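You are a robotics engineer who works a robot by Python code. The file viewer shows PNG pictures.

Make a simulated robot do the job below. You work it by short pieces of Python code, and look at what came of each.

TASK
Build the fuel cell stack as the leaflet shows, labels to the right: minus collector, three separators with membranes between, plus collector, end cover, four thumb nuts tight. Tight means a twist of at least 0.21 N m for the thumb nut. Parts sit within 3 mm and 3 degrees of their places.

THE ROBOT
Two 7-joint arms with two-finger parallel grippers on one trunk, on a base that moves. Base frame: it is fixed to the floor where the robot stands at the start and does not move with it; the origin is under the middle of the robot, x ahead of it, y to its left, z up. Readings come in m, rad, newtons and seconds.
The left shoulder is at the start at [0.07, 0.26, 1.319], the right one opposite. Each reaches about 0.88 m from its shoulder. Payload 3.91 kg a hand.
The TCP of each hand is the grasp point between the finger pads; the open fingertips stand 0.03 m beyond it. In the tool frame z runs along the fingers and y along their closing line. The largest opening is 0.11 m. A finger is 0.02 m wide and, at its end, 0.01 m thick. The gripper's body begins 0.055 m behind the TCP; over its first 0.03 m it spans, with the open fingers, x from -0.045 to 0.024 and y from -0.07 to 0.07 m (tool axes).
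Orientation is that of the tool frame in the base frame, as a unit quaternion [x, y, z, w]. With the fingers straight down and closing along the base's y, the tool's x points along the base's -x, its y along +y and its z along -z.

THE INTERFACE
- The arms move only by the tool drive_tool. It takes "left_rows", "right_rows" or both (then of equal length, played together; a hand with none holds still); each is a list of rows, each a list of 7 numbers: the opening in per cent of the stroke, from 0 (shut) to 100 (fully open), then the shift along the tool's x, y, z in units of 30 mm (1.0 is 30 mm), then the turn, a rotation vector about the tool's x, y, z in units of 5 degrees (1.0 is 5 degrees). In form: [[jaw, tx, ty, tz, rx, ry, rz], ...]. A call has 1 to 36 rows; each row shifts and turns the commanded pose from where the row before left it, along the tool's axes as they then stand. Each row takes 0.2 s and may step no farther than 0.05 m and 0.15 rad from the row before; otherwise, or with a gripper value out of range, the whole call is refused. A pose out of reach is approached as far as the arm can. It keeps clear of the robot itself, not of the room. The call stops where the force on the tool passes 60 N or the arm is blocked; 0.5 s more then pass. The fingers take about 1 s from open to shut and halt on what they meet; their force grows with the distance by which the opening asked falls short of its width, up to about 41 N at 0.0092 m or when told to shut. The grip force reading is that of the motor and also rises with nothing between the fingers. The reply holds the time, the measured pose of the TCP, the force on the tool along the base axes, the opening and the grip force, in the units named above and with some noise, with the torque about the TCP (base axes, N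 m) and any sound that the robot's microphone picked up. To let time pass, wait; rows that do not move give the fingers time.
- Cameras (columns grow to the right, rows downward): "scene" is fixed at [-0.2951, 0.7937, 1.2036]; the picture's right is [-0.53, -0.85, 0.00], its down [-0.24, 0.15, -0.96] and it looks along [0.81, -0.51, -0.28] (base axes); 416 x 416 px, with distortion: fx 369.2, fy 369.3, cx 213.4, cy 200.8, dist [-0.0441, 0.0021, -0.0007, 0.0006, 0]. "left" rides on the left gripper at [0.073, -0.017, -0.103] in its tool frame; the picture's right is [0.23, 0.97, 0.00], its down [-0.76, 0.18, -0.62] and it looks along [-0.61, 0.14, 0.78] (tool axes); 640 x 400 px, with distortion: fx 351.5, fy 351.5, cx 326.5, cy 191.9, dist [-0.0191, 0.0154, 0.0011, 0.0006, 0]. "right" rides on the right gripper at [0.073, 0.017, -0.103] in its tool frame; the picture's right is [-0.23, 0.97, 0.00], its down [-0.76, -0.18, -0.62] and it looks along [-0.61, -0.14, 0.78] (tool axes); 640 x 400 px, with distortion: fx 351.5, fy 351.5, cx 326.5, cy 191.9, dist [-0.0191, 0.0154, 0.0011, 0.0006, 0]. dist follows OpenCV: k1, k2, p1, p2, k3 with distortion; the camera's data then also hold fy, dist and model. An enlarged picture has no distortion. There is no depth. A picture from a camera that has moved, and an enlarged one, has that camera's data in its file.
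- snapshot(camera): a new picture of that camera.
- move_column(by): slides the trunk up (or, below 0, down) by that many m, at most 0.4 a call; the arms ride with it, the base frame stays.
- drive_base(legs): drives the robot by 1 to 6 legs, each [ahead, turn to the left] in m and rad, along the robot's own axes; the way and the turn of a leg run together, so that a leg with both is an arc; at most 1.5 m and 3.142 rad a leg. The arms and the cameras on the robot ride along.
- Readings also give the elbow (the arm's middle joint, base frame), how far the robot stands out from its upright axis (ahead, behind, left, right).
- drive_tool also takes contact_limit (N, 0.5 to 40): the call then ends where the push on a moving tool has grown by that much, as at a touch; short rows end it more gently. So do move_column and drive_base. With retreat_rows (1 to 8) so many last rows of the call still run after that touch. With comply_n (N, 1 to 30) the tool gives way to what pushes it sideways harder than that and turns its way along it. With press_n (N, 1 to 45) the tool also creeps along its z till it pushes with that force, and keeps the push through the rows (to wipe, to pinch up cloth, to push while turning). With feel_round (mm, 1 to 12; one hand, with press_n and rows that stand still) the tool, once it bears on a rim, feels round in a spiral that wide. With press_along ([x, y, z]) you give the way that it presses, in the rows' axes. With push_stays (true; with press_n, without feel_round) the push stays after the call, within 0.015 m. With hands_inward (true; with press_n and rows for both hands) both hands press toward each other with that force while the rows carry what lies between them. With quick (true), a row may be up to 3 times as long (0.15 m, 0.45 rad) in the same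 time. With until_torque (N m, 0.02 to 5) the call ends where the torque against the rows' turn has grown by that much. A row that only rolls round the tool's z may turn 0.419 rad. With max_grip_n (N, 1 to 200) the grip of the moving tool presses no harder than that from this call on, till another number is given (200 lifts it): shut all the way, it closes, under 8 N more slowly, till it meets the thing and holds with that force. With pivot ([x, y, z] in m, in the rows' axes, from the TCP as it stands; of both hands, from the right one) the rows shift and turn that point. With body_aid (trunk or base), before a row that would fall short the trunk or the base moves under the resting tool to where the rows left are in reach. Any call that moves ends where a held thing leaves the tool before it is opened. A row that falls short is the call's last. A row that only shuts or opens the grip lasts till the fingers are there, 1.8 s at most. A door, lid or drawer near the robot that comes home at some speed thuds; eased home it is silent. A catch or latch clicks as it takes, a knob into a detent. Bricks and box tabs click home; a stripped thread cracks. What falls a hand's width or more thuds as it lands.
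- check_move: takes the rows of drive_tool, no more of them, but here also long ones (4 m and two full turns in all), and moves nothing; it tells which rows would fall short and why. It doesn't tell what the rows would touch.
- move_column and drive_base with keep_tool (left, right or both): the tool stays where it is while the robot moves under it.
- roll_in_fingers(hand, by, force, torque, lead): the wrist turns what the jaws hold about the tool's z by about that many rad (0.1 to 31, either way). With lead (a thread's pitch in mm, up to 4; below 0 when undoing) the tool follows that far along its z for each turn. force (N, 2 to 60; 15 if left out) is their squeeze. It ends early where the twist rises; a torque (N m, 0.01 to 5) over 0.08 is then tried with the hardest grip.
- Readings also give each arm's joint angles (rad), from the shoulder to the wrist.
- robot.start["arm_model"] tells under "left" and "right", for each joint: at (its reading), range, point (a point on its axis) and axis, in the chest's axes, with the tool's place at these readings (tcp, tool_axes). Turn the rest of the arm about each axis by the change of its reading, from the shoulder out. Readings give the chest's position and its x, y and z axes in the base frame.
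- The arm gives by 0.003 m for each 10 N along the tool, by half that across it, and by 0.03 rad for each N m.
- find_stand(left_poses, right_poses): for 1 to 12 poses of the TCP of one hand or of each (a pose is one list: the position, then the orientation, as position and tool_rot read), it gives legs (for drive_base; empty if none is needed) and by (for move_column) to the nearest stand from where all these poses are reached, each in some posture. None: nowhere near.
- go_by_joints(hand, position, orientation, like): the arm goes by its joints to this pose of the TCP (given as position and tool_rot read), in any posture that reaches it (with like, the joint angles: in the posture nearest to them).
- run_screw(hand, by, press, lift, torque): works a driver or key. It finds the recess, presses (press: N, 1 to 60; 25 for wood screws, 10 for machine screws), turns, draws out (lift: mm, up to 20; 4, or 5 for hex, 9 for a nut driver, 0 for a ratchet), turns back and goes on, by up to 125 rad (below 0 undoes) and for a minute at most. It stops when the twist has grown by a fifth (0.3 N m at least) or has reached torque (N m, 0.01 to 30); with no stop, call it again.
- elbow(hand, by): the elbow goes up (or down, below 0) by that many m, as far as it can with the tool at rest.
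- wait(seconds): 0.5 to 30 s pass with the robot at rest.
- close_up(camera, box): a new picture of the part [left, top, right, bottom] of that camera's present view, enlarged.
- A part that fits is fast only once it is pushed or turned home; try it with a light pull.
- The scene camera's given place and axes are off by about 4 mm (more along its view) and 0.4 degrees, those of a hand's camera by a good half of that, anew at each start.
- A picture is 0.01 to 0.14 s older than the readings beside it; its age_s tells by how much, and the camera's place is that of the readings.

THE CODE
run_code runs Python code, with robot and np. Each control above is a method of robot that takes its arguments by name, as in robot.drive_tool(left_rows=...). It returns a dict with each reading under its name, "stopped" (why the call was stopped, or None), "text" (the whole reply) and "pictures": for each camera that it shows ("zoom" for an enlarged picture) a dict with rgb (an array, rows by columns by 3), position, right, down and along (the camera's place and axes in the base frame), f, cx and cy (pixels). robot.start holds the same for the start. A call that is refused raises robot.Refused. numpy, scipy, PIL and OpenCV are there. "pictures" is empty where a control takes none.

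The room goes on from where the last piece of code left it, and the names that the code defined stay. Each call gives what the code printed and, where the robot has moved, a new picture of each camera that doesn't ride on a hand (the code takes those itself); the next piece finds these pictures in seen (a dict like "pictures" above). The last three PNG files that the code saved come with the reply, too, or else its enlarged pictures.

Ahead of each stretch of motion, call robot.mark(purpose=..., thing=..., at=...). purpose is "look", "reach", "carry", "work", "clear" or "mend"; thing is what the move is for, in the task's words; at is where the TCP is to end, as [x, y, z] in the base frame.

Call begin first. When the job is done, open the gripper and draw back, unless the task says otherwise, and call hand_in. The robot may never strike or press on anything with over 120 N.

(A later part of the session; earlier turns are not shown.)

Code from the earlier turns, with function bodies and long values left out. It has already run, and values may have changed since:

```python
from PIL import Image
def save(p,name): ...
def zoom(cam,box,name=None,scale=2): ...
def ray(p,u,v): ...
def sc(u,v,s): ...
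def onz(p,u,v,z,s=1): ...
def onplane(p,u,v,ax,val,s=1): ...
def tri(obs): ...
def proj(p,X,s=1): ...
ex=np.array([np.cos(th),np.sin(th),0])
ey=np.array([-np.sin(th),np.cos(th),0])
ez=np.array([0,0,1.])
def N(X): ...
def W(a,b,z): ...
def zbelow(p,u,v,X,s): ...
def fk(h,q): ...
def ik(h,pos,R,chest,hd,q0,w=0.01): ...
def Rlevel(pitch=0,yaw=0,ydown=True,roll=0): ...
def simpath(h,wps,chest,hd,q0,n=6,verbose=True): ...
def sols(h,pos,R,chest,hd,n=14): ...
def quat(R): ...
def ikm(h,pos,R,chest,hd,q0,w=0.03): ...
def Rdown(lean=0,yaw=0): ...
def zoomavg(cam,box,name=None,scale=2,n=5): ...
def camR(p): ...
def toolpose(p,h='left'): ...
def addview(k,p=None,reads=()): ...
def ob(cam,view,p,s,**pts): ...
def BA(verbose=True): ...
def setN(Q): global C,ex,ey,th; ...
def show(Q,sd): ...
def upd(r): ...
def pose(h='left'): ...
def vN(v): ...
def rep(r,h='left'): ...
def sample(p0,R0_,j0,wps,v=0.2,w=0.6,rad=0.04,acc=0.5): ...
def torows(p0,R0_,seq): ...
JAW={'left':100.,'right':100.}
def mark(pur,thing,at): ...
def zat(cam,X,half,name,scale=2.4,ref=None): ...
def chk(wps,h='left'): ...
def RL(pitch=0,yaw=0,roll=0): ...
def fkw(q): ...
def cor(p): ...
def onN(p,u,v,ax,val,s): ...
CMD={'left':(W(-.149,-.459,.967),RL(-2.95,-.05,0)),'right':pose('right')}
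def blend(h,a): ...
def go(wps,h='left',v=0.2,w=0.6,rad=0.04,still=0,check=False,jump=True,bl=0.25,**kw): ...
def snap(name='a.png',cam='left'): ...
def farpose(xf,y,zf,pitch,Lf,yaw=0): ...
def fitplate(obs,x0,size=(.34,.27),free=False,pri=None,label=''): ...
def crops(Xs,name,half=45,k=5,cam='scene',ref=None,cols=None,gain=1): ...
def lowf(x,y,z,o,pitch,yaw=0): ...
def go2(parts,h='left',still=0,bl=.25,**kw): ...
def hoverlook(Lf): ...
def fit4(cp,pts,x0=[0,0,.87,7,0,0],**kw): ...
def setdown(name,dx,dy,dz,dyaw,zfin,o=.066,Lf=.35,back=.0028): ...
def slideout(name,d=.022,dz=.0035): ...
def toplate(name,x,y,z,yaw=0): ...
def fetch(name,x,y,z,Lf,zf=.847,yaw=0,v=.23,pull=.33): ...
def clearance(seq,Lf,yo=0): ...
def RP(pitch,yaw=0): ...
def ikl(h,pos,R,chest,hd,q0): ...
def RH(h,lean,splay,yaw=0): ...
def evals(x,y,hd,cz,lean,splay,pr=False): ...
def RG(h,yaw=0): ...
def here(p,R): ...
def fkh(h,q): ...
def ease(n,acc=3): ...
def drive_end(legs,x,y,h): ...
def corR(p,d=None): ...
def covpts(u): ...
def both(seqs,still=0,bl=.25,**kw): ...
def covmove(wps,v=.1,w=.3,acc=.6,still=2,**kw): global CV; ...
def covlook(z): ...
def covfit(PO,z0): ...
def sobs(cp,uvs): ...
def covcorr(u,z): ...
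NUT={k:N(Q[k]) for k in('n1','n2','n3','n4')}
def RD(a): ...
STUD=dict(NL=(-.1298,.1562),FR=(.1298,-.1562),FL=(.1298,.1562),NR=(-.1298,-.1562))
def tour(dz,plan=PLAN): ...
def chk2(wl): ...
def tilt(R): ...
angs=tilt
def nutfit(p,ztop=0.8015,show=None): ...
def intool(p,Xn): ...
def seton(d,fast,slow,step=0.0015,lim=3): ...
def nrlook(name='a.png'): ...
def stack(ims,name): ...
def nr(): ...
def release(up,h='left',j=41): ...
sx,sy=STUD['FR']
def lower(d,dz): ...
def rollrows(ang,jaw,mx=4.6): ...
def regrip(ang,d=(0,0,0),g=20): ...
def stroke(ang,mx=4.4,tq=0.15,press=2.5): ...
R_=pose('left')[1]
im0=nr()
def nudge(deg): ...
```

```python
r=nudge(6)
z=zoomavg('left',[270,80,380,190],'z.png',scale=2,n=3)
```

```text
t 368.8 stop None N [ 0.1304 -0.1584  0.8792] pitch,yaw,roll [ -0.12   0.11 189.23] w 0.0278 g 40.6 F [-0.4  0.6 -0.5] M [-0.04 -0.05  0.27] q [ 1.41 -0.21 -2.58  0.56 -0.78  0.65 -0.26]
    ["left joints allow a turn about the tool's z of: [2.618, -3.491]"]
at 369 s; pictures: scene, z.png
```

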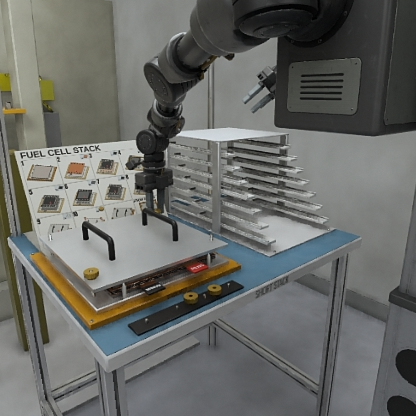

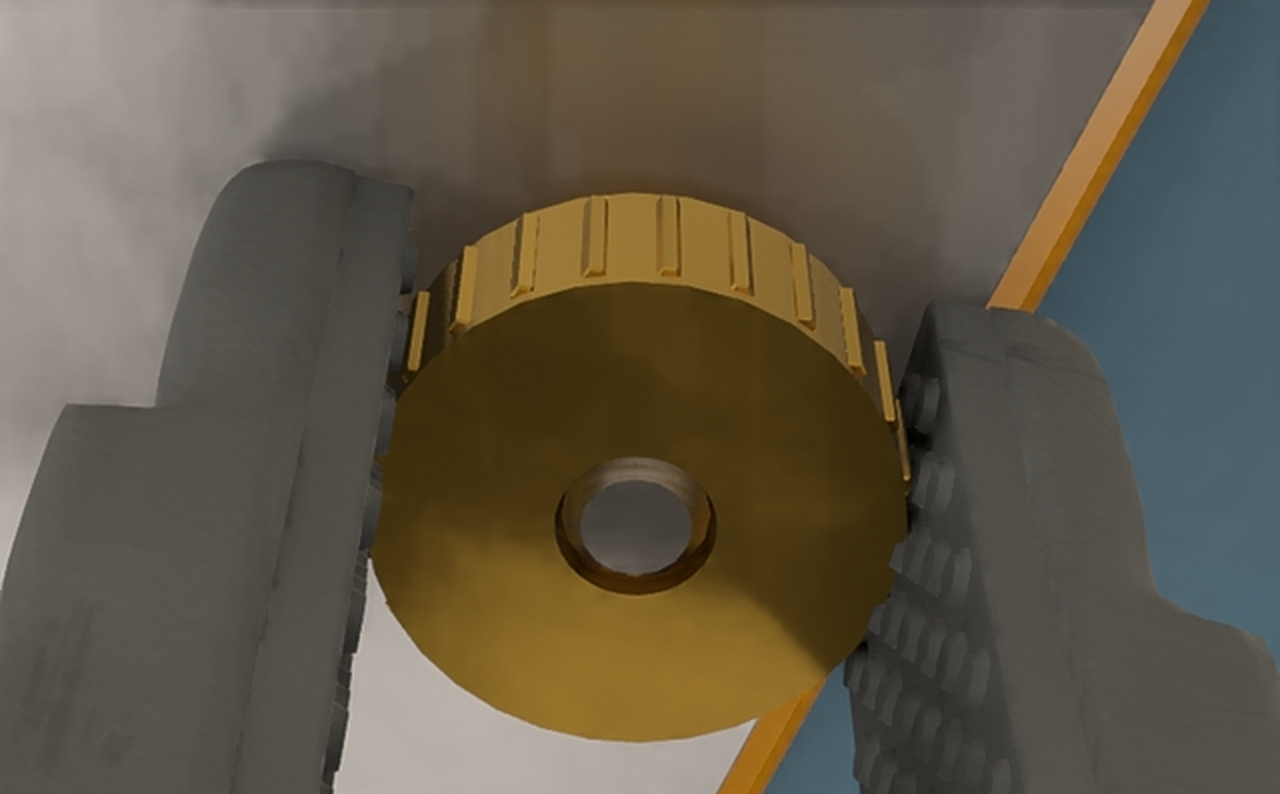

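```python
ims=[]
for i in range(3):
    r=nudge(6); z=zoomavg('left',[270,80,380,190],None,n=1); ims.append(Image.fromarray(z['rgb']).resize((1280,794),Image.LANCZOS).crop((0,150,1280,400)))
    if abs(r['left_moment'][2])>0.42: break
stack(ims,'z.png')
```

```text
t 369.4 stop None N [ 0.1321 -0.1566  0.8802] pitch,yaw,roll [ -0.11   0.12 183.33] w 0.0274 g 41.0 F [-0.7  0.6  0.4] M [-0.02  0.01  0.21] q [ 1.4  -0.22 -2.58  0.55 -0.78  0.66 -0.38]
    ["left joints allow a turn about the tool's z of: [2.618, -3.665]"]
t 370.1 stop None N [ 0.1299 -0.1568  0.8796] pitch,yaw,roll [ -0.23   0.02 178.04] w 0.0273 g 40.9 F [-0.1  0.  -0.6] M [-0.02  0.01  0.51] q [ 1.41 -0.21 -2.58  0.57 -0.77  0.65 -0.46]
    ["left joints allow a turn about the tool's z of: [2.443, -3.665]"]
at 370 s; pictures: scene, z.png
```

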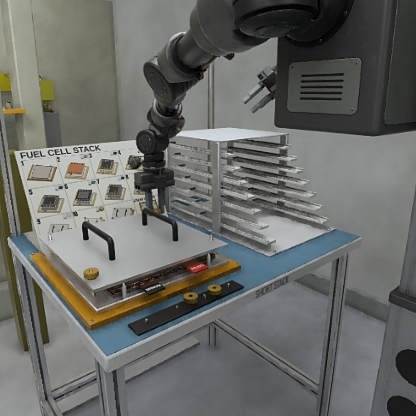

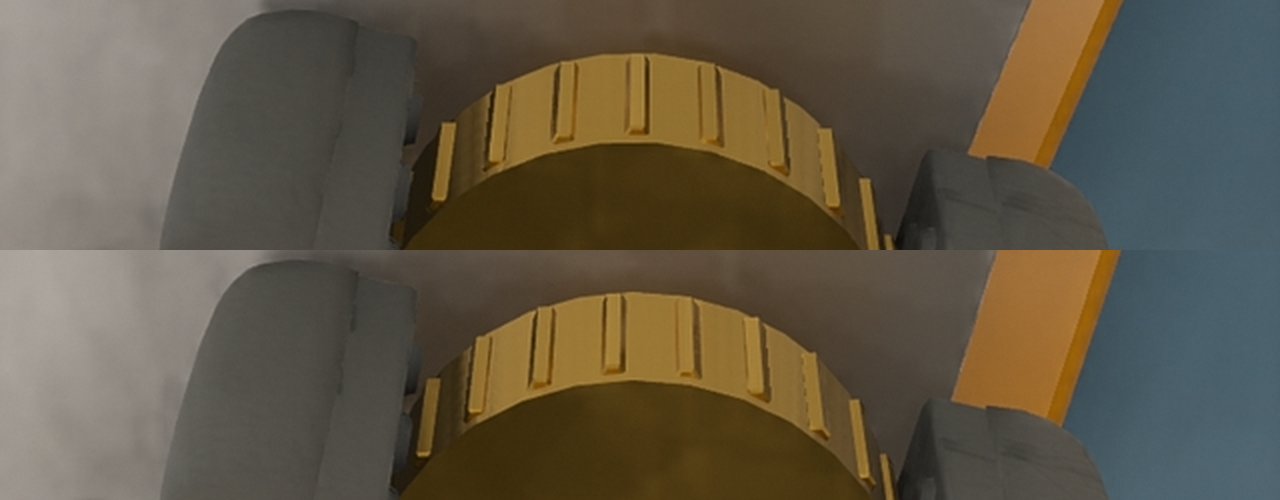

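```python
n2=NUT['n2s']+np.array([-0.0003,0.0003,0])
mark('clear','second thumb nut',W(sx,sy,0.95))
release(0)
mark('reach','third thumb nut',W(n2[0],n2[1],0.819))
p0=N(CMD['left'][0])
wp=[(W(p0[0],p0[1],0.955),RD(183),41,0.04),(W(-0.12,-0.054,0.955),RD(245),41,0.06),(W(n2[0],n2[1],0.915),RD(272),41,0.04),(W(n2[0],n2[1],0.862),RD(272),41)]
go(wp,check=True)
r=go(wp,v=0.19,w=0.7,bl=0.5)
p=snap('l.png','left'); print([(f,intool(p,[*f[0],0.8011])) for f in nutfit(p,0.8011) if abs(f[1]-.0143)<.001])
```

```text
t 371.4 stop None N [ 0.1296 -0.1567  0.8793] pitch,yaw,roll [ -0.11   0.01 177.01] w 0.0452 g 0.1 F [-0.7 -0.2  0.4] M [-0.01  0.02  0.  ] q [ 1.41 -0.21 -2.58  0.58 -0.77  0.64 -0.48]
    ['left_mean force: [-0.37, 0.47, -0.38]', 'right_mean force: [0.11, -0.06, 0.06]', "left joints allow a turn about the tool's z of: [2.443, -3.665]"]
19 every row is in reach
t 375.8 stop None N [-0.2463 -0.0017  0.862 ] pitch,yaw,roll [  0.23  -0.26 272.17] w 0.0452 g 0.0 F [-0.2 -0.1 -0.2] M [ 0.03  0.04 -0.01] q [ 1.19  0.62 -2.08  2.29 -1.19 -0.71  1.65]
    ["left joints allow a turn about the tool's z of: [4.538, -1.222]"]
[((array([-0.2533, -0.0611]), np.float64(0.0148), 0.00024), array([-0.06  , -0.0102,  0.0613])), ((array([-0.2466, -0.002 ]), np.float64(0.0145), 0.00024), array([-0.0011, -0.0015,  0.0611]))]
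at 376 s; pictures: scene, l.png
```

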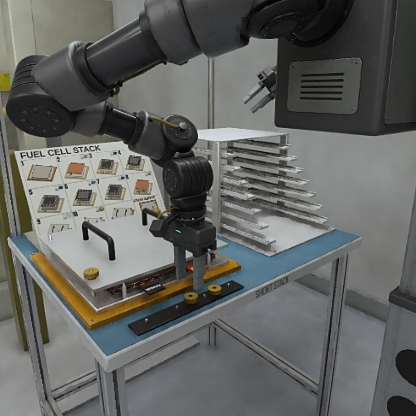

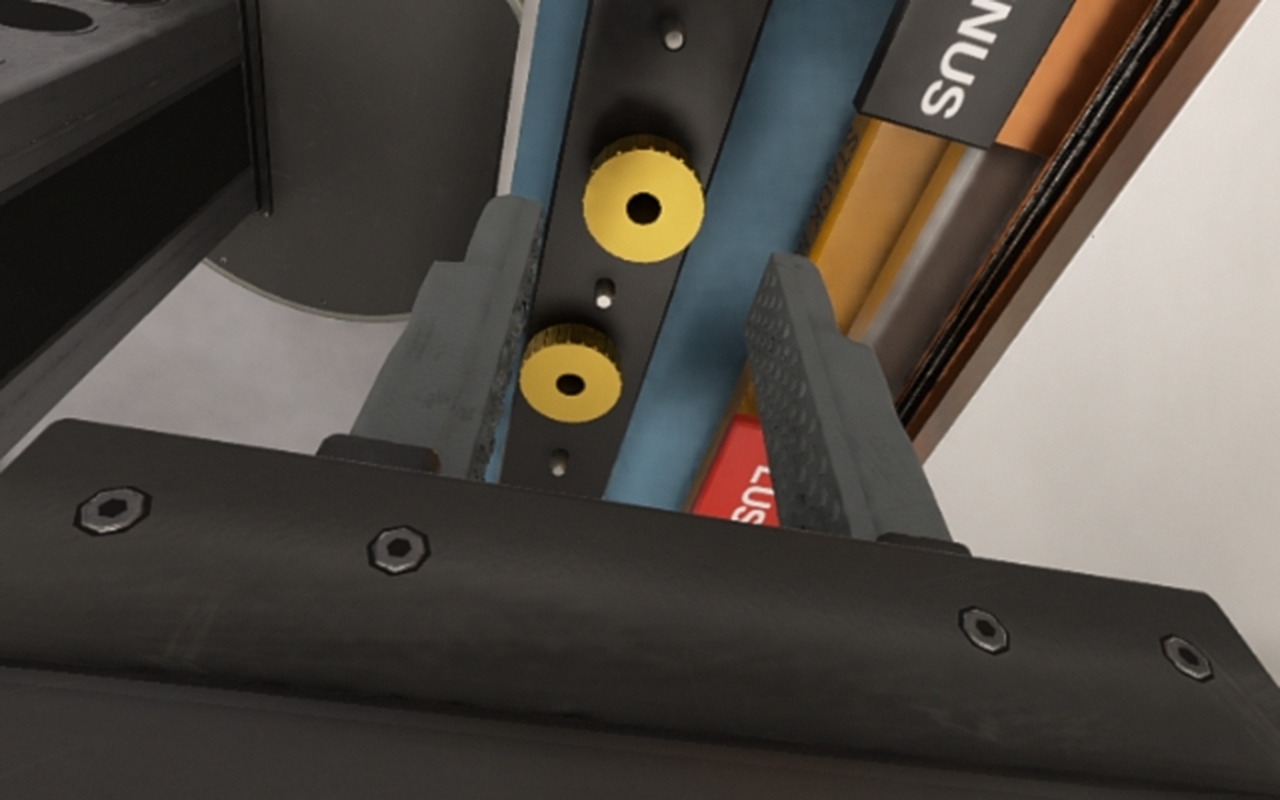

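```python
pg=W(n2[0],n2[1]-0.0003,0.819)
r=go([(pg,RD(272),41)],v=0.1,bl=0)
r=robot.drive_tool(left_rows=[[0.]*7],max_grip_n=20); JAW['left']=0; rep(r)
assert 0.024<r['left_width']<0.033 and np.linalg.norm(r['left_mean force'])<5
sx,sy=STUD['FL']
mark('carry','third thumb nut',W(sx,sy,0.885))
r=go([(pg+0.05*ez,RD(272),0,0.02),(W(n2[0]+.012,n2[1]+.005,0.92),RD(277),0,0.04),(W(-0.12,0.052,0.96),RD(305),0,0.06),(W(sx,sy,0.96),RD(370),0,0.04),(W(sx,sy,0.902),RD(370),0)],v=0.18,bl=0)
p=snap(None,'left')
z=zoomavg('left',[270,80,380,190],'z.png',scale=2,n=3)
cs=crops([W(sx,sy,0.868)],'c.png',half=110,k=5,gain=1.3,cols=1)
```

```text
t 377.3 stop None N [-0.2465 -0.0016  0.8191] pitch,yaw,roll [  0.     0.   271.92] w 0.0452 g 0.0 F [-0.3  0.3  0.1] M [-0.   -0.02  0.  ] q [ 1.08  0.63 -2.06  2.15 -1.08 -0.75  1.47]
    ["left joints allow a turn about the tool's z of: [4.538, -1.571]"]
t 379.2 stop None N [-0.2459 -0.0033  0.8188] pitch,yaw,roll [  0.     0.   271.92] w 0.0282 g 19.6 F [-0.9 -0.7 -0.1] M [ 0.01 -0.01 -0.01] q [ 1.08  0.62 -2.06  2.15 -1.09 -0.75  1.48]
    ['left_mean force: [-0.03, 0.28, 0.31]', 'right_mean force: [0.09, -0.06, -0.02]', "left joints allow a turn about the tool's z of: [4.538, -1.571]"]
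t 383.6 stop None N [0.1306 0.1548 0.9035] pitch,yaw,roll [-0.    0.11  9.45] w 0.0282 g 19.8 F [-0.3  0.5  0.3] M [0.01 0.01 0.02] q [ 1.39  0.36 -2.06  0.52 -1.12  0.37  2.03]
    ["left joints allow a turn about the tool's z of: [5.411, -1.222]"]
at 384 s; pictures: scene, z.png, c.png
```

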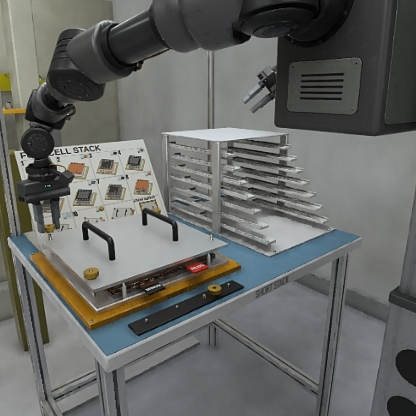

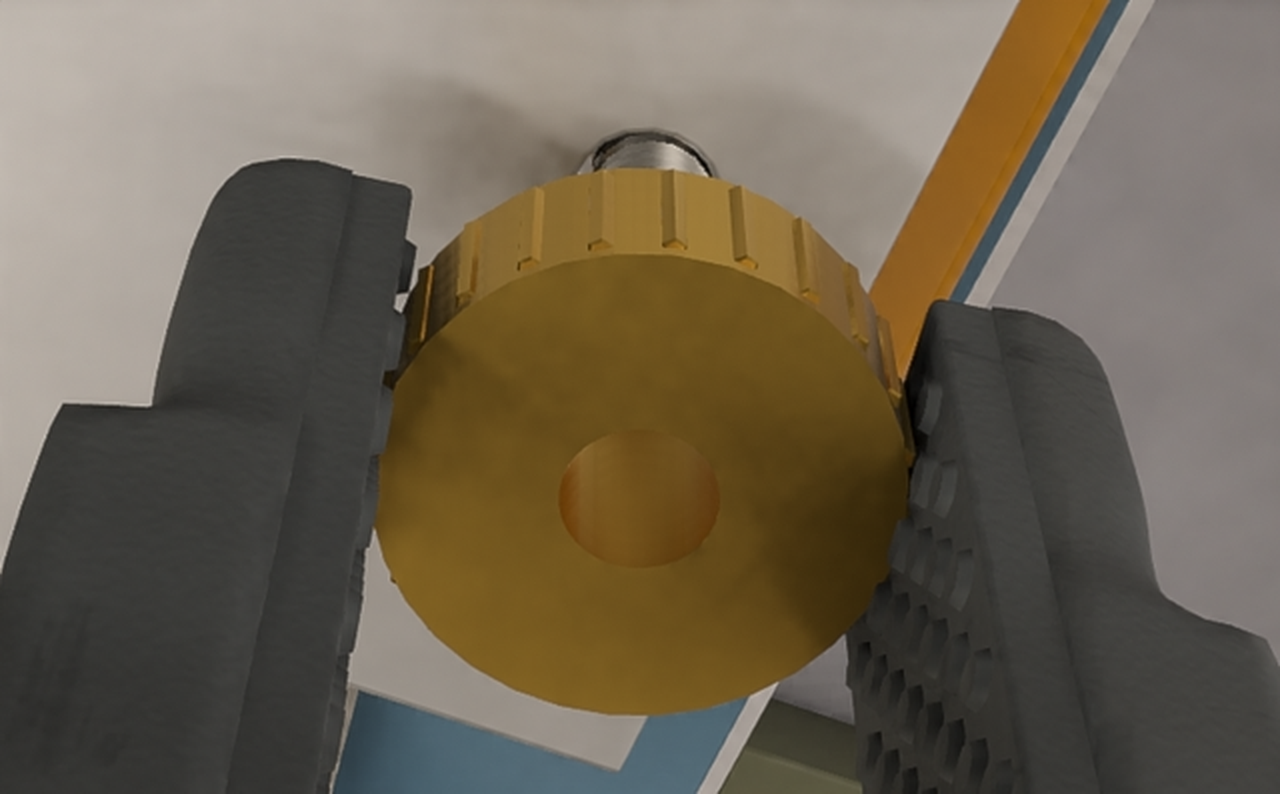

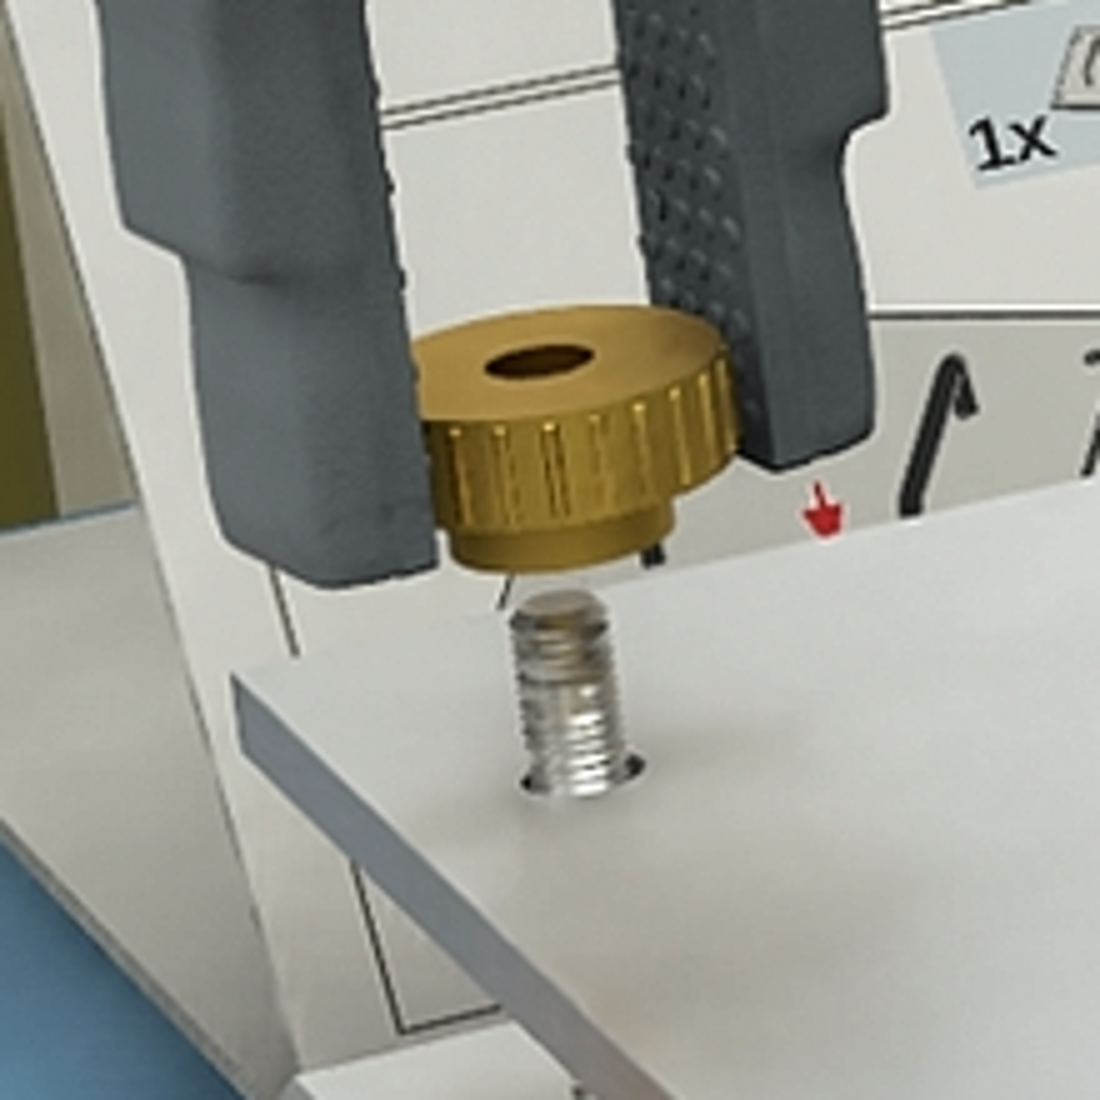

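```python
c=cs[0]
Xn,e_=tri([(cor(c),540,361,5),(cor(z),639,498,2)]); Xn=N(Xn); print('nut',Xn,e_,intool(p,Xn))
for zz in (0.884,0.885,0.886): print('nut',onN(z,639,498,2,zz,2), np.linalg.norm(onN(z,375,505,2,zz,2)-onN(z,909,490,2,zz,2)))
print('stud scene',onN(c,558,602,2,0.8632,5))
for x_ in (0.128,0.13,0.132): print(onN(c,540,361,0,x_,5),onN(c,558,602,0,x_,5))
print('stud hand',onN(z,649,195,2,0.8475,2),'hole front',onN(z,648,127,2,0.8475,2))
print('tcp',N(toolpose(p)[0]))
```

```text
nut [0.132  0.154  0.8844] [0.0004 0.0004] [-0.0011  0.0006  0.0189]
nut [0.132  0.1537 0.884 ] 0.029396573998627308
nut [0.1314 0.1535 0.885 ] 0.029149970992057274
nut [0.1308 0.1532 0.886 ] 0.028903367985487267
stud scene [0.1306 0.1559 0.8632]
[0.128  0.1555 0.886 ] [0.128  0.1566 0.8641]
[0.13   0.155  0.8853] [0.13   0.1561 0.8634]
[0.132  0.1544 0.8846] [0.132  0.1555 0.8627]
stud hand [0.1309 0.154  0.8475] hole front [0.1266 0.1522 0.8475]
tcp [0.1311 0.1532 0.9033]
at 384 s; pictures: none, as the robot has not moved
```

```python
r=lower((0,0.0006),0.005)
r=robot.drive_tool(left_rows=[[0.]*7]*6,press_n=4); rep(r); blend('left',1)
assert N(pose('left')[0])[2]<0.892
mark('work','third thumb nut',W(sx,sy,0.881))
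rows=[[0.]*7]*1+rollrows(295,0,4.0)
assert robot.check_move(left_rows=rows)['text'].startswith('every')
r=robot.drive_tool(left_rows=rows,press_n=4,until_torque=0.2); rep(r); blend('left',1)
z=zoomavg('left',[270,80,380,190],'z.png',scale=2,n=3)
```

```text
t 384.2 stop None N [0.1294 0.1563 0.8973] pitch,yaw,roll [-0.12  0.11  9.45] w 0.0282 g 19.5 F [-0.6  0.2 -0.7] M [-0.01  0.    0.  ] q [ 1.37  0.36 -2.07  0.51 -1.1   0.38  2.03]
    ["left joints allow a turn about the tool's z of: [5.411, -1.047]"]
t 385.7 stop None N [0.131  0.1557 0.8874] pitch,yaw,roll [-0.12  0.11  9.45] w 0.0282 g 19.2 F [-0.4  0.3 -0.2] M [-0.04 -0.02 -0.01] q [ 1.35  0.33 -2.1   0.45 -1.08  0.42  2.02]
    ['left_mean force: [0.28, -0.07, -0.8]', 'right_mean force: [0.21, 0.06, 0.15]', "left joints allow a turn about the tool's z of: [5.411, -1.047]"]
t 389.6 stop None N [0.1313 0.1553 0.8843] pitch,yaw,roll [-0.12  0.19 74.49] w 0.0282 g 18.8 F [0.3 0.1 3.3] M [-0.   -0.01  0.02] q [ 1.48  0.34 -2.58  0.75 -0.66  0.6  -2.65]
    ["left joints allow a turn about the tool's z of: [0.349, -6.109]"]
at 390 s; pictures: scene, z.png
```

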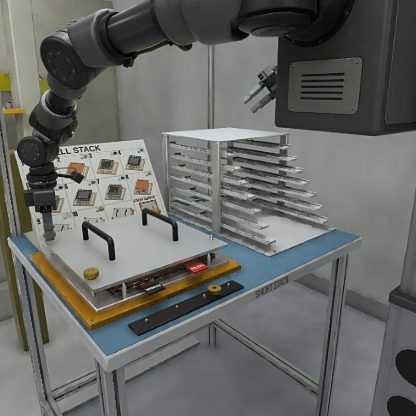

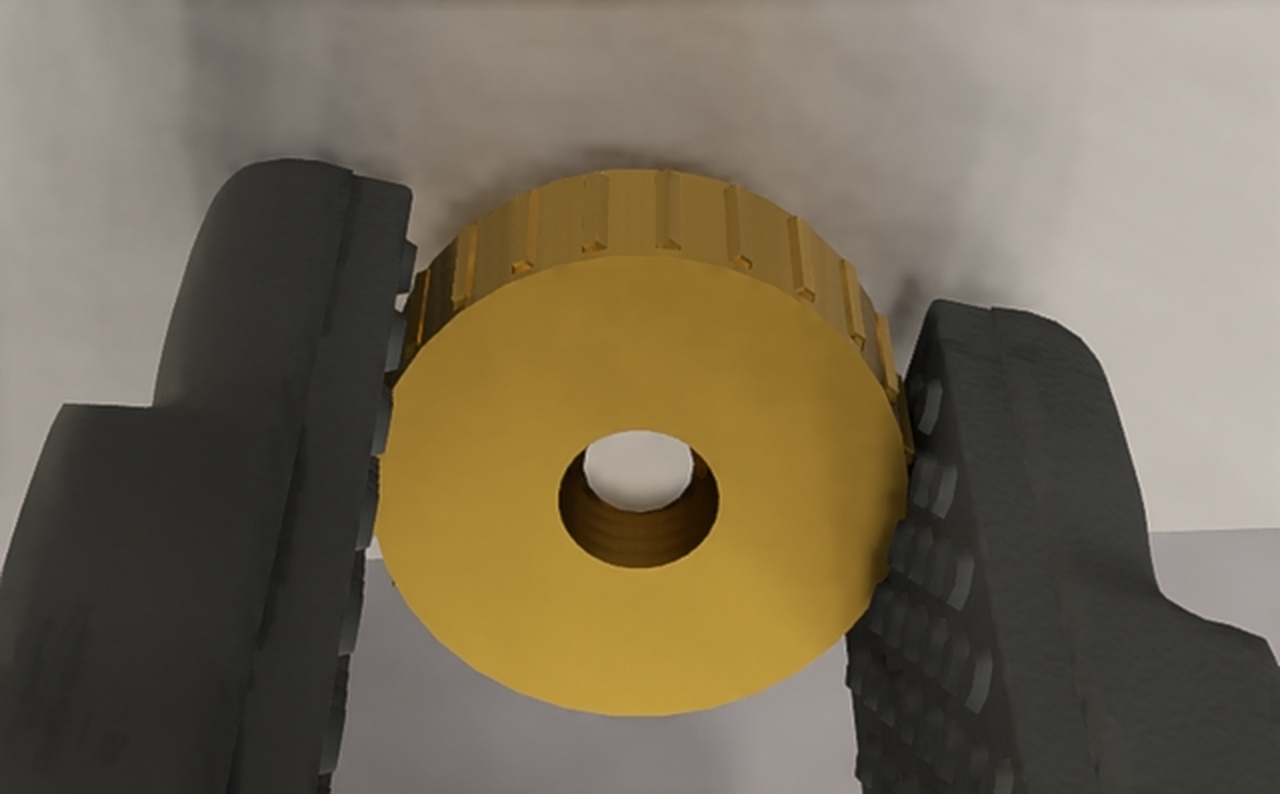

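```python
def relief(r,up):
    F=np.array(r['left_contact_force']); F[2]=0
    return pose('left')[1].T@((F*0.00015 if np.linalg.norm(F)>2 else 0*F)+up*ez)
def rundown(r,ang,k=3):
    for i in range(k):
        r=regrip(ang,relief(r,0.0012 if i==0 else 0.0007))
        assert not r['stopped'] and np.linalg.norm(r['left_contact_force'])<10
        r=stroke(ang)
        if r['stopped'] or np.linalg.norm(r['left_contact_force'])>10: break
    return r
def ribs():
    z=zoomavg('left',[270,80,380,190],None,n=1); return Image.fromarray(z['rgb']).resize((1280,794),Image.LANCZOS).crop((0,140,1280,330))
r=rundown(r,325)
assert not r['stopped']
r=regrip(190,relief(r,0.0007),200)
r=stroke(170,1.6,0.2,2)
stack([nr()],'c.png')
z=zoomavg('left',[270,80,380,190],'z.png',scale=2,n=3)
```

```text
t 394.8 stop None N [0.1313 0.155  0.8841] pitch,yaw,roll [-0.36  0.02 39.78] w 0.0277 g 19.0 F [-0.6  1.1  0.9] M [-0.   -0.03 -0.01] q [ 1.31  0.26 -2.12  0.26 -1.12  0.49  2.46]
    ["left joints allow a turn about the tool's z of: [5.934, -0.524]"]
t 398.5 stop None N [0.1316 0.1558 0.883 ] pitch,yaw,roll [-0.03 -0.16 74.49] w 0.0276 g 17.7 F [1.8 0.2 2.6] M [ 0.01 -0.    0.02] q [ 1.48  0.35 -2.58  0.75 -0.66  0.61 -2.65]
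    ["left joints allow a turn about the tool's z of: [0.349, -6.109]"]
t 403.6 stop None N [0.1318 0.1557 0.8825] pitch,yaw,roll [-0.36  0.02 39.52] w 0.0276 g 18.9 F [ 0.5 -0.8 -0.9] M [ 0.09 -0.01  0.  ] q [ 1.3   0.25 -2.12  0.25 -1.12  0.5   2.46]
    ["left joints allow a turn about the tool's z of: [5.934, -0.524]"]
t 407.2 stop None N [0.1313 0.1545 0.881 ] pitch,yaw,roll [ 0.32 -0.07 74.81] w 0.0276 g 18.8 F [0.1 0.8 0.7] M [ 0.07  0.01 -0.06] q [ 1.48  0.35 -2.58  0.75 -0.65  0.6  -2.64]
    ["left joints allow a turn about the tool's z of: [0.349, -6.109]"]
t 412.4 stop None N [0.1317 0.1546 0.8809] pitch,yaw,roll [-0.28  0.16 39.93] w 0.0281 g 19.0 F [-1.8 -0.7 -0.2] M [ 0.01 -0.01 -0.01] q [ 1.3   0.25 -2.14  0.26 -1.11  0.51  2.48]
    ["left joints allow a turn about the tool's z of: [5.934, -0.524]"]
t 416.1 stop None N [0.1306 0.1556 0.8795] pitch,yaw,roll [ 0.03  0.16 74.81] w 0.0281 g 18.8 F [-0.  -0.2 -0.2] M [0.   0.   0.04] q [ 1.47  0.34 -2.58  0.74 -0.66  0.6  -2.65]
    ["left joints allow a turn about the tool's z of: [0.349, -6.109]"]
t 419.8 stop None N [0.1306 0.1553 0.8795] pitch,yaw,roll [  0.16  -0.02 264.78] w 0.0273 g 41.0 F [0.7 0.1 1.1] M [-0.07 -0.02  0.  ] q [ 1.3   0.26 -2.1   0.26 -1.11  0.48  0.1 ]
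    ["left joints allow a turn about the tool's z of: [3.665, -2.793]"]
t 422.7 stop stopped in row 12 (left hand): the torque grew by the amount asked; the commanded pose is now the measured one N [0.1304 0.1552 0.8792] pitch,yaw,roll [ -0.11   0.12 186.44] w 0.0271 g 41.1 F [-2.1  1.1  0.8] M [-0.21  0.05 -0.2 ] q [ 1.42  0.35 -2.4   0.64 -0.83  0.56 -0.88]
    ["left joints allow a turn about the tool's z of: [2.269, -4.189]", 'stopped in row 12 (left hand): the torque grew by the amount asked; the commanded pose is now the measured one']
at 423 s; pictures: scene, c.png, z.png
```

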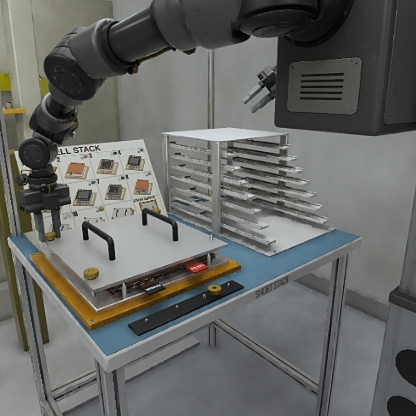

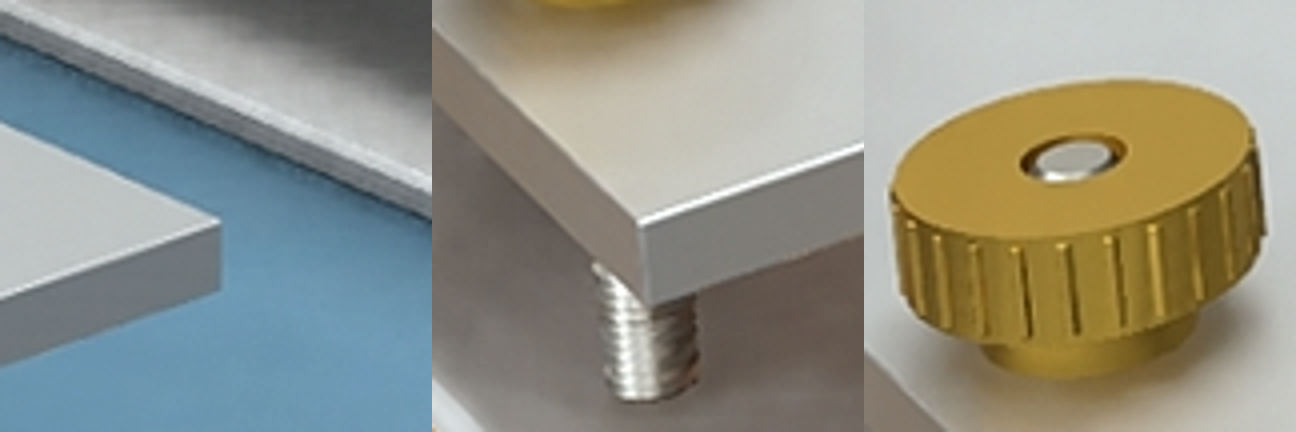

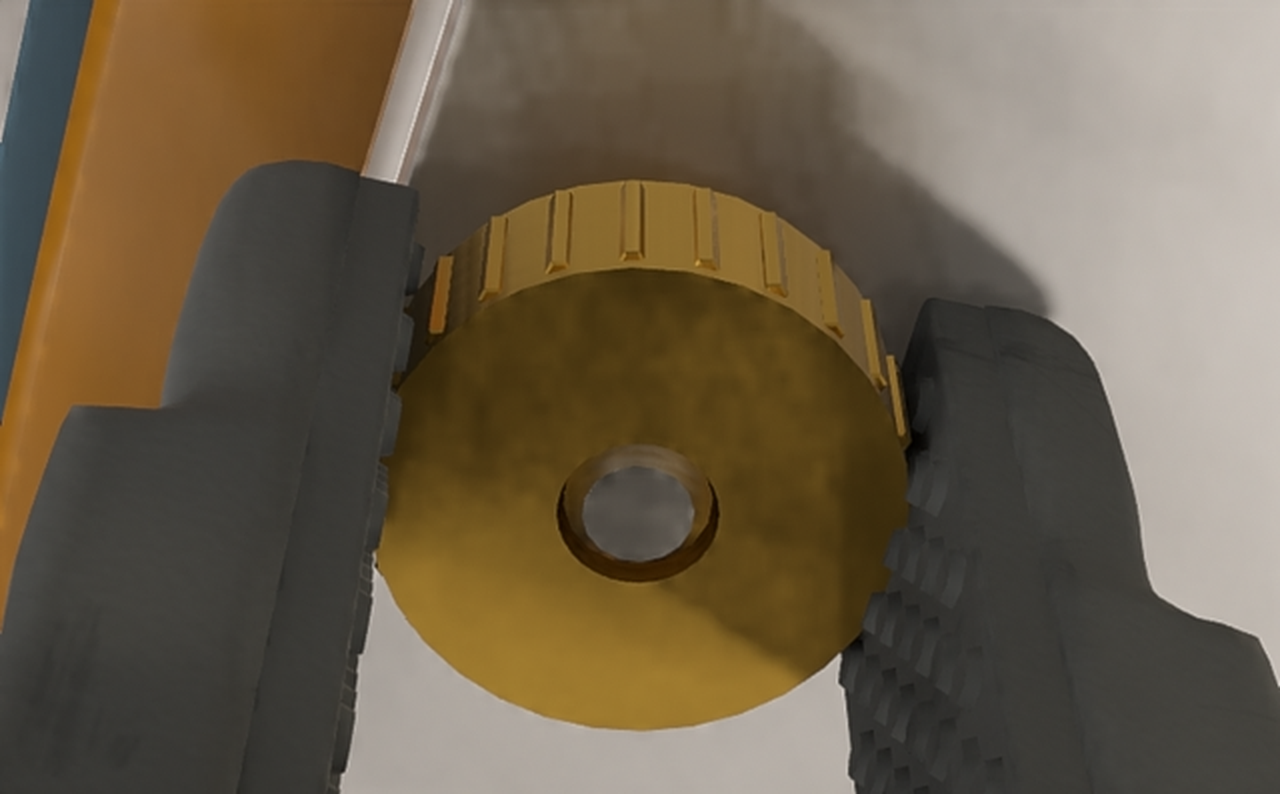

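```python
def finish(k=6,goal=0.42):
    ims=[ribs()]
    for i in range(k):
        r=nudge(6); ims.append(ribs())
        if r['left_moment'][2]>goal or 'crack' in r['text']: break
    stack(ims,'z.png'); stack([nr()],'c.png'); return r
r=finish()
```

```text
t 423.5 stop None N [0.1305 0.1552 0.8791] pitch,yaw,roll [ -0.11   0.01 181.49] w 0.0271 g 41.4 F [-0.6 -0.3  0.6] M [0.01 0.02 0.33] q [ 1.41  0.35 -2.38  0.63 -0.86  0.55 -0.99]
    ["left joints allow a turn about the tool's z of: [2.094, -4.363]"]
t 424.1 stop None N [0.1306 0.1553 0.8791] pitch,yaw,roll [ -0.13  -0.1  175.75] w 0.0271 g 41.3 F [-0.6 -0.8 -0.2] M [ 0.06 -0.01  0.39] q [ 1.4   0.34 -2.35  0.6  -0.88  0.54 -1.12]
    ["left joints allow a turn about the tool's z of: [2.094, -4.363]"]
t 424.9 stop None N [0.1308 0.1553 0.8791] pitch,yaw,roll [ -0.23   0.04 169.9 ] w 0.0274 g 41.1 F [-0.7  0.3 -0.3] M [0.02 0.01 0.53] q [ 1.4   0.34 -2.34  0.59 -0.89  0.54 -1.23]
    ["left joints allow a turn about the tool's z of: [1.92, -4.538]"]
at 425 s; pictures: scene, z.png, c.png
```

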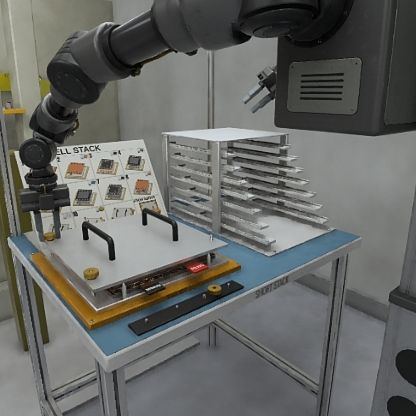

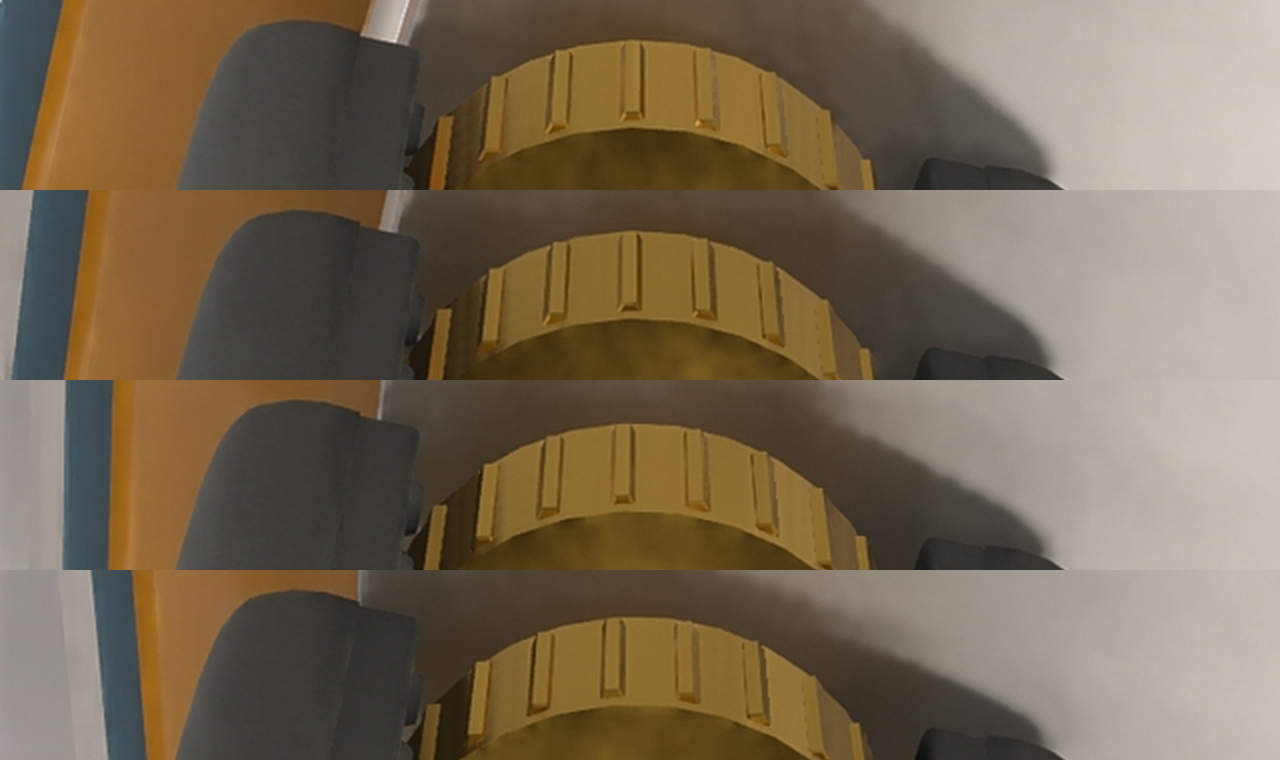

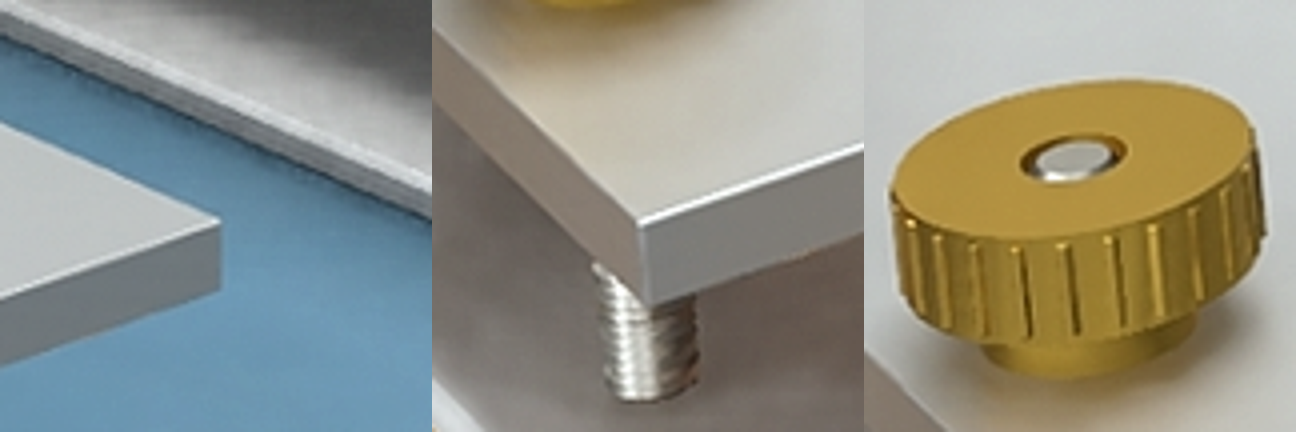

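```python
n3=NUT['n3s']+np.array([-0.0004,0.0,0])
mark('clear','third thumb nut',W(sx,sy,0.95))
release(0)
mark('reach','fourth thumb nut',W(n3[0],n3[1],0.819))
p0=N(CMD['left'][0])
wp=[(W(p0[0],p0[1],0.955),RD(173),41,0.04),(W(-0.12,0.015,0.955),RD(203),41,0.06),(W(n3[0],n3[1],0.915),RD(217),41,0.04),(W(n3[0],n3[1],0.865),RD(217),41)]
r=go(wp,v=0.19,w=0.7,bl=0.5)
p=snap('l.png','left'); print([(f,intool(p,[*f[0],0.8011])) for f in nutfit(p,0.8011) if abs(f[1]-.0143)<.001])
```

```text
t 425.5 stop None N [0.1314 0.1548 0.8807] pitch,yaw,roll [ -0.09   0.13 168.98] w 0.0454 g 0.0 F [ 0.1 -0.3  0.1] M [-0.01  0.    0.04] q [ 1.4   0.34 -2.35  0.59 -0.89  0.55 -1.24]
    ['left_mean force: [-0.45, 0.16, -0.07]', 'right_mean force: [0.19, -0.19, -0.28]', "left joints allow a turn about the tool's z of: [1.92, -4.538]"]
t 429.4 stop None N [-0.2538 -0.0611  0.8658] pitch,yaw,roll [  0.08  -0.33 216.9 ] w 0.0454 g 0.0 F [-0.9 -0.7  0.4] M [0.   0.02 0.02] q [ 1.24  0.35 -2.16  2.28 -1.21 -0.7   0.97]
    ["left joints allow a turn about the tool's z of: [3.84, -1.92]"]
[]
at 429 s; pictures: scene, l.png
```

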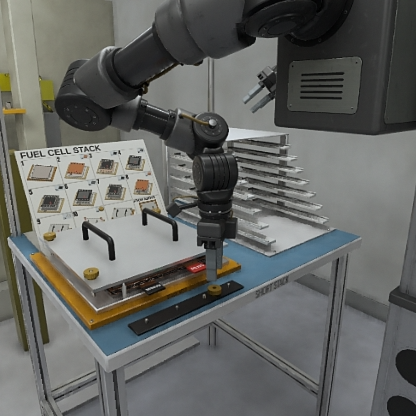

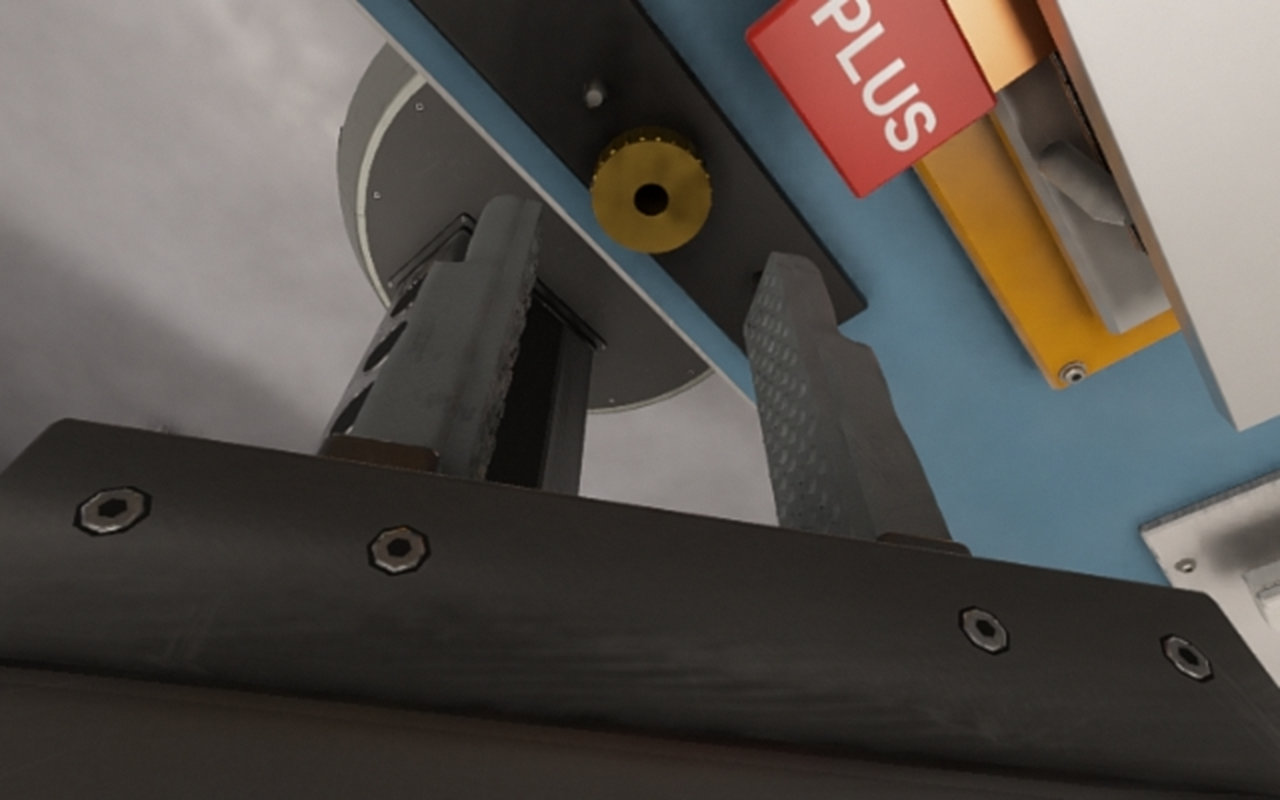

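```python
Xn=onN(p,651,199,2,0.8011,2); tb=intool(p,onN(p,861,197,2,0.829,2)); pe=intool(p,onN(p,594,98,2,0.7935,2)); print(Xn,intool(p,Xn),'tab',tb,'peg',pe)
assert np.linalg.norm(Xn[:2]-n3[:2])<0.002 and tb[0]>0.015 and pe[0]>0.016
pg=W(*((Xn+n3)/2)[:2],0.819)
r=go([(pg,RD(217),41)],v=0.1,bl=0)
r=robot.drive_tool(left_rows=[[0.]*7],max_grip_n=20); JAW['left']=0; rep(r)
assert 0.024<r['left_width']<0.033 and np.linalg.norm(r['left_mean force'])<5
sx,sy=STUD['NR']
mark('carry','fourth thumb nut',W(sx,sy,0.885))
r=go([(pg+0.06*ez,RD(217),0,0.015),(W(n3[0]+.012,n3[1]-.008,0.92),RD(230),0,0.04),(W(sx,sy,0.925),RD(305),0,0.03),(W(sx,sy,0.902),RD(310),0)],v=0.16,w=0.7,bl=0)
p=snap(None,'left')
z=zoomavg('left',[270,80,380,190],'z.png',scale=2,n=3)
cs=crops([W(sx,sy,0.868)],'c.png',half=110,k=5,gain=1.3,cols=1)
```

```text
[-0.2538 -0.0611  0.8011] [0.0004 0.0002 0.0633] tab [0.0225 0.0391 0.0355] peg [ 0.0187 -0.0177  0.0708]
t 430.7 stop None N [-0.2551 -0.0611  0.8187] pitch,yaw,roll [  0.    0.  216.8] w 0.0454 g 0.1 F [-0.   0.6  0.7] M [-0.   -0.01  0.06] q [ 1.13  0.39 -2.16  2.13 -1.11 -0.74  0.77]
    ["left joints allow a turn about the tool's z of: [3.84, -2.269]"]
t 432.1 stop None N [-0.2546 -0.0602  0.8192] pitch,yaw,roll [  0.    0.  216.8] w 0.0278 g 19.5 F [-0.4  0.9  0.3] M [0.02 0.01 0.03] q [ 1.13  0.39 -2.16  2.13 -1.11 -0.74  0.77]
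    ['left_mean force: [-0.08, 0.06, -0.08]', 'right_mean force: [0.32, -0.16, -0.01]', "left joints allow a turn about the tool's z of: [3.84, -2.269]"]
t 435.8 stop None N [-0.1305 -0.1555  0.9029] pitch,yaw,roll [ -0.06  -0.1  310.04] w 0.0277 g 19.4 F [-1.3 -0.4 -0.9] M [-0.01  0.   -0.01] q [ 1.42  0.18 -2.01  1.92 -1.17 -0.3   2.42]
    ["left joints allow a turn about the tool's z of: [5.585, -0.524]"]
at 436 s; pictures: scene, z.png, c.png
```

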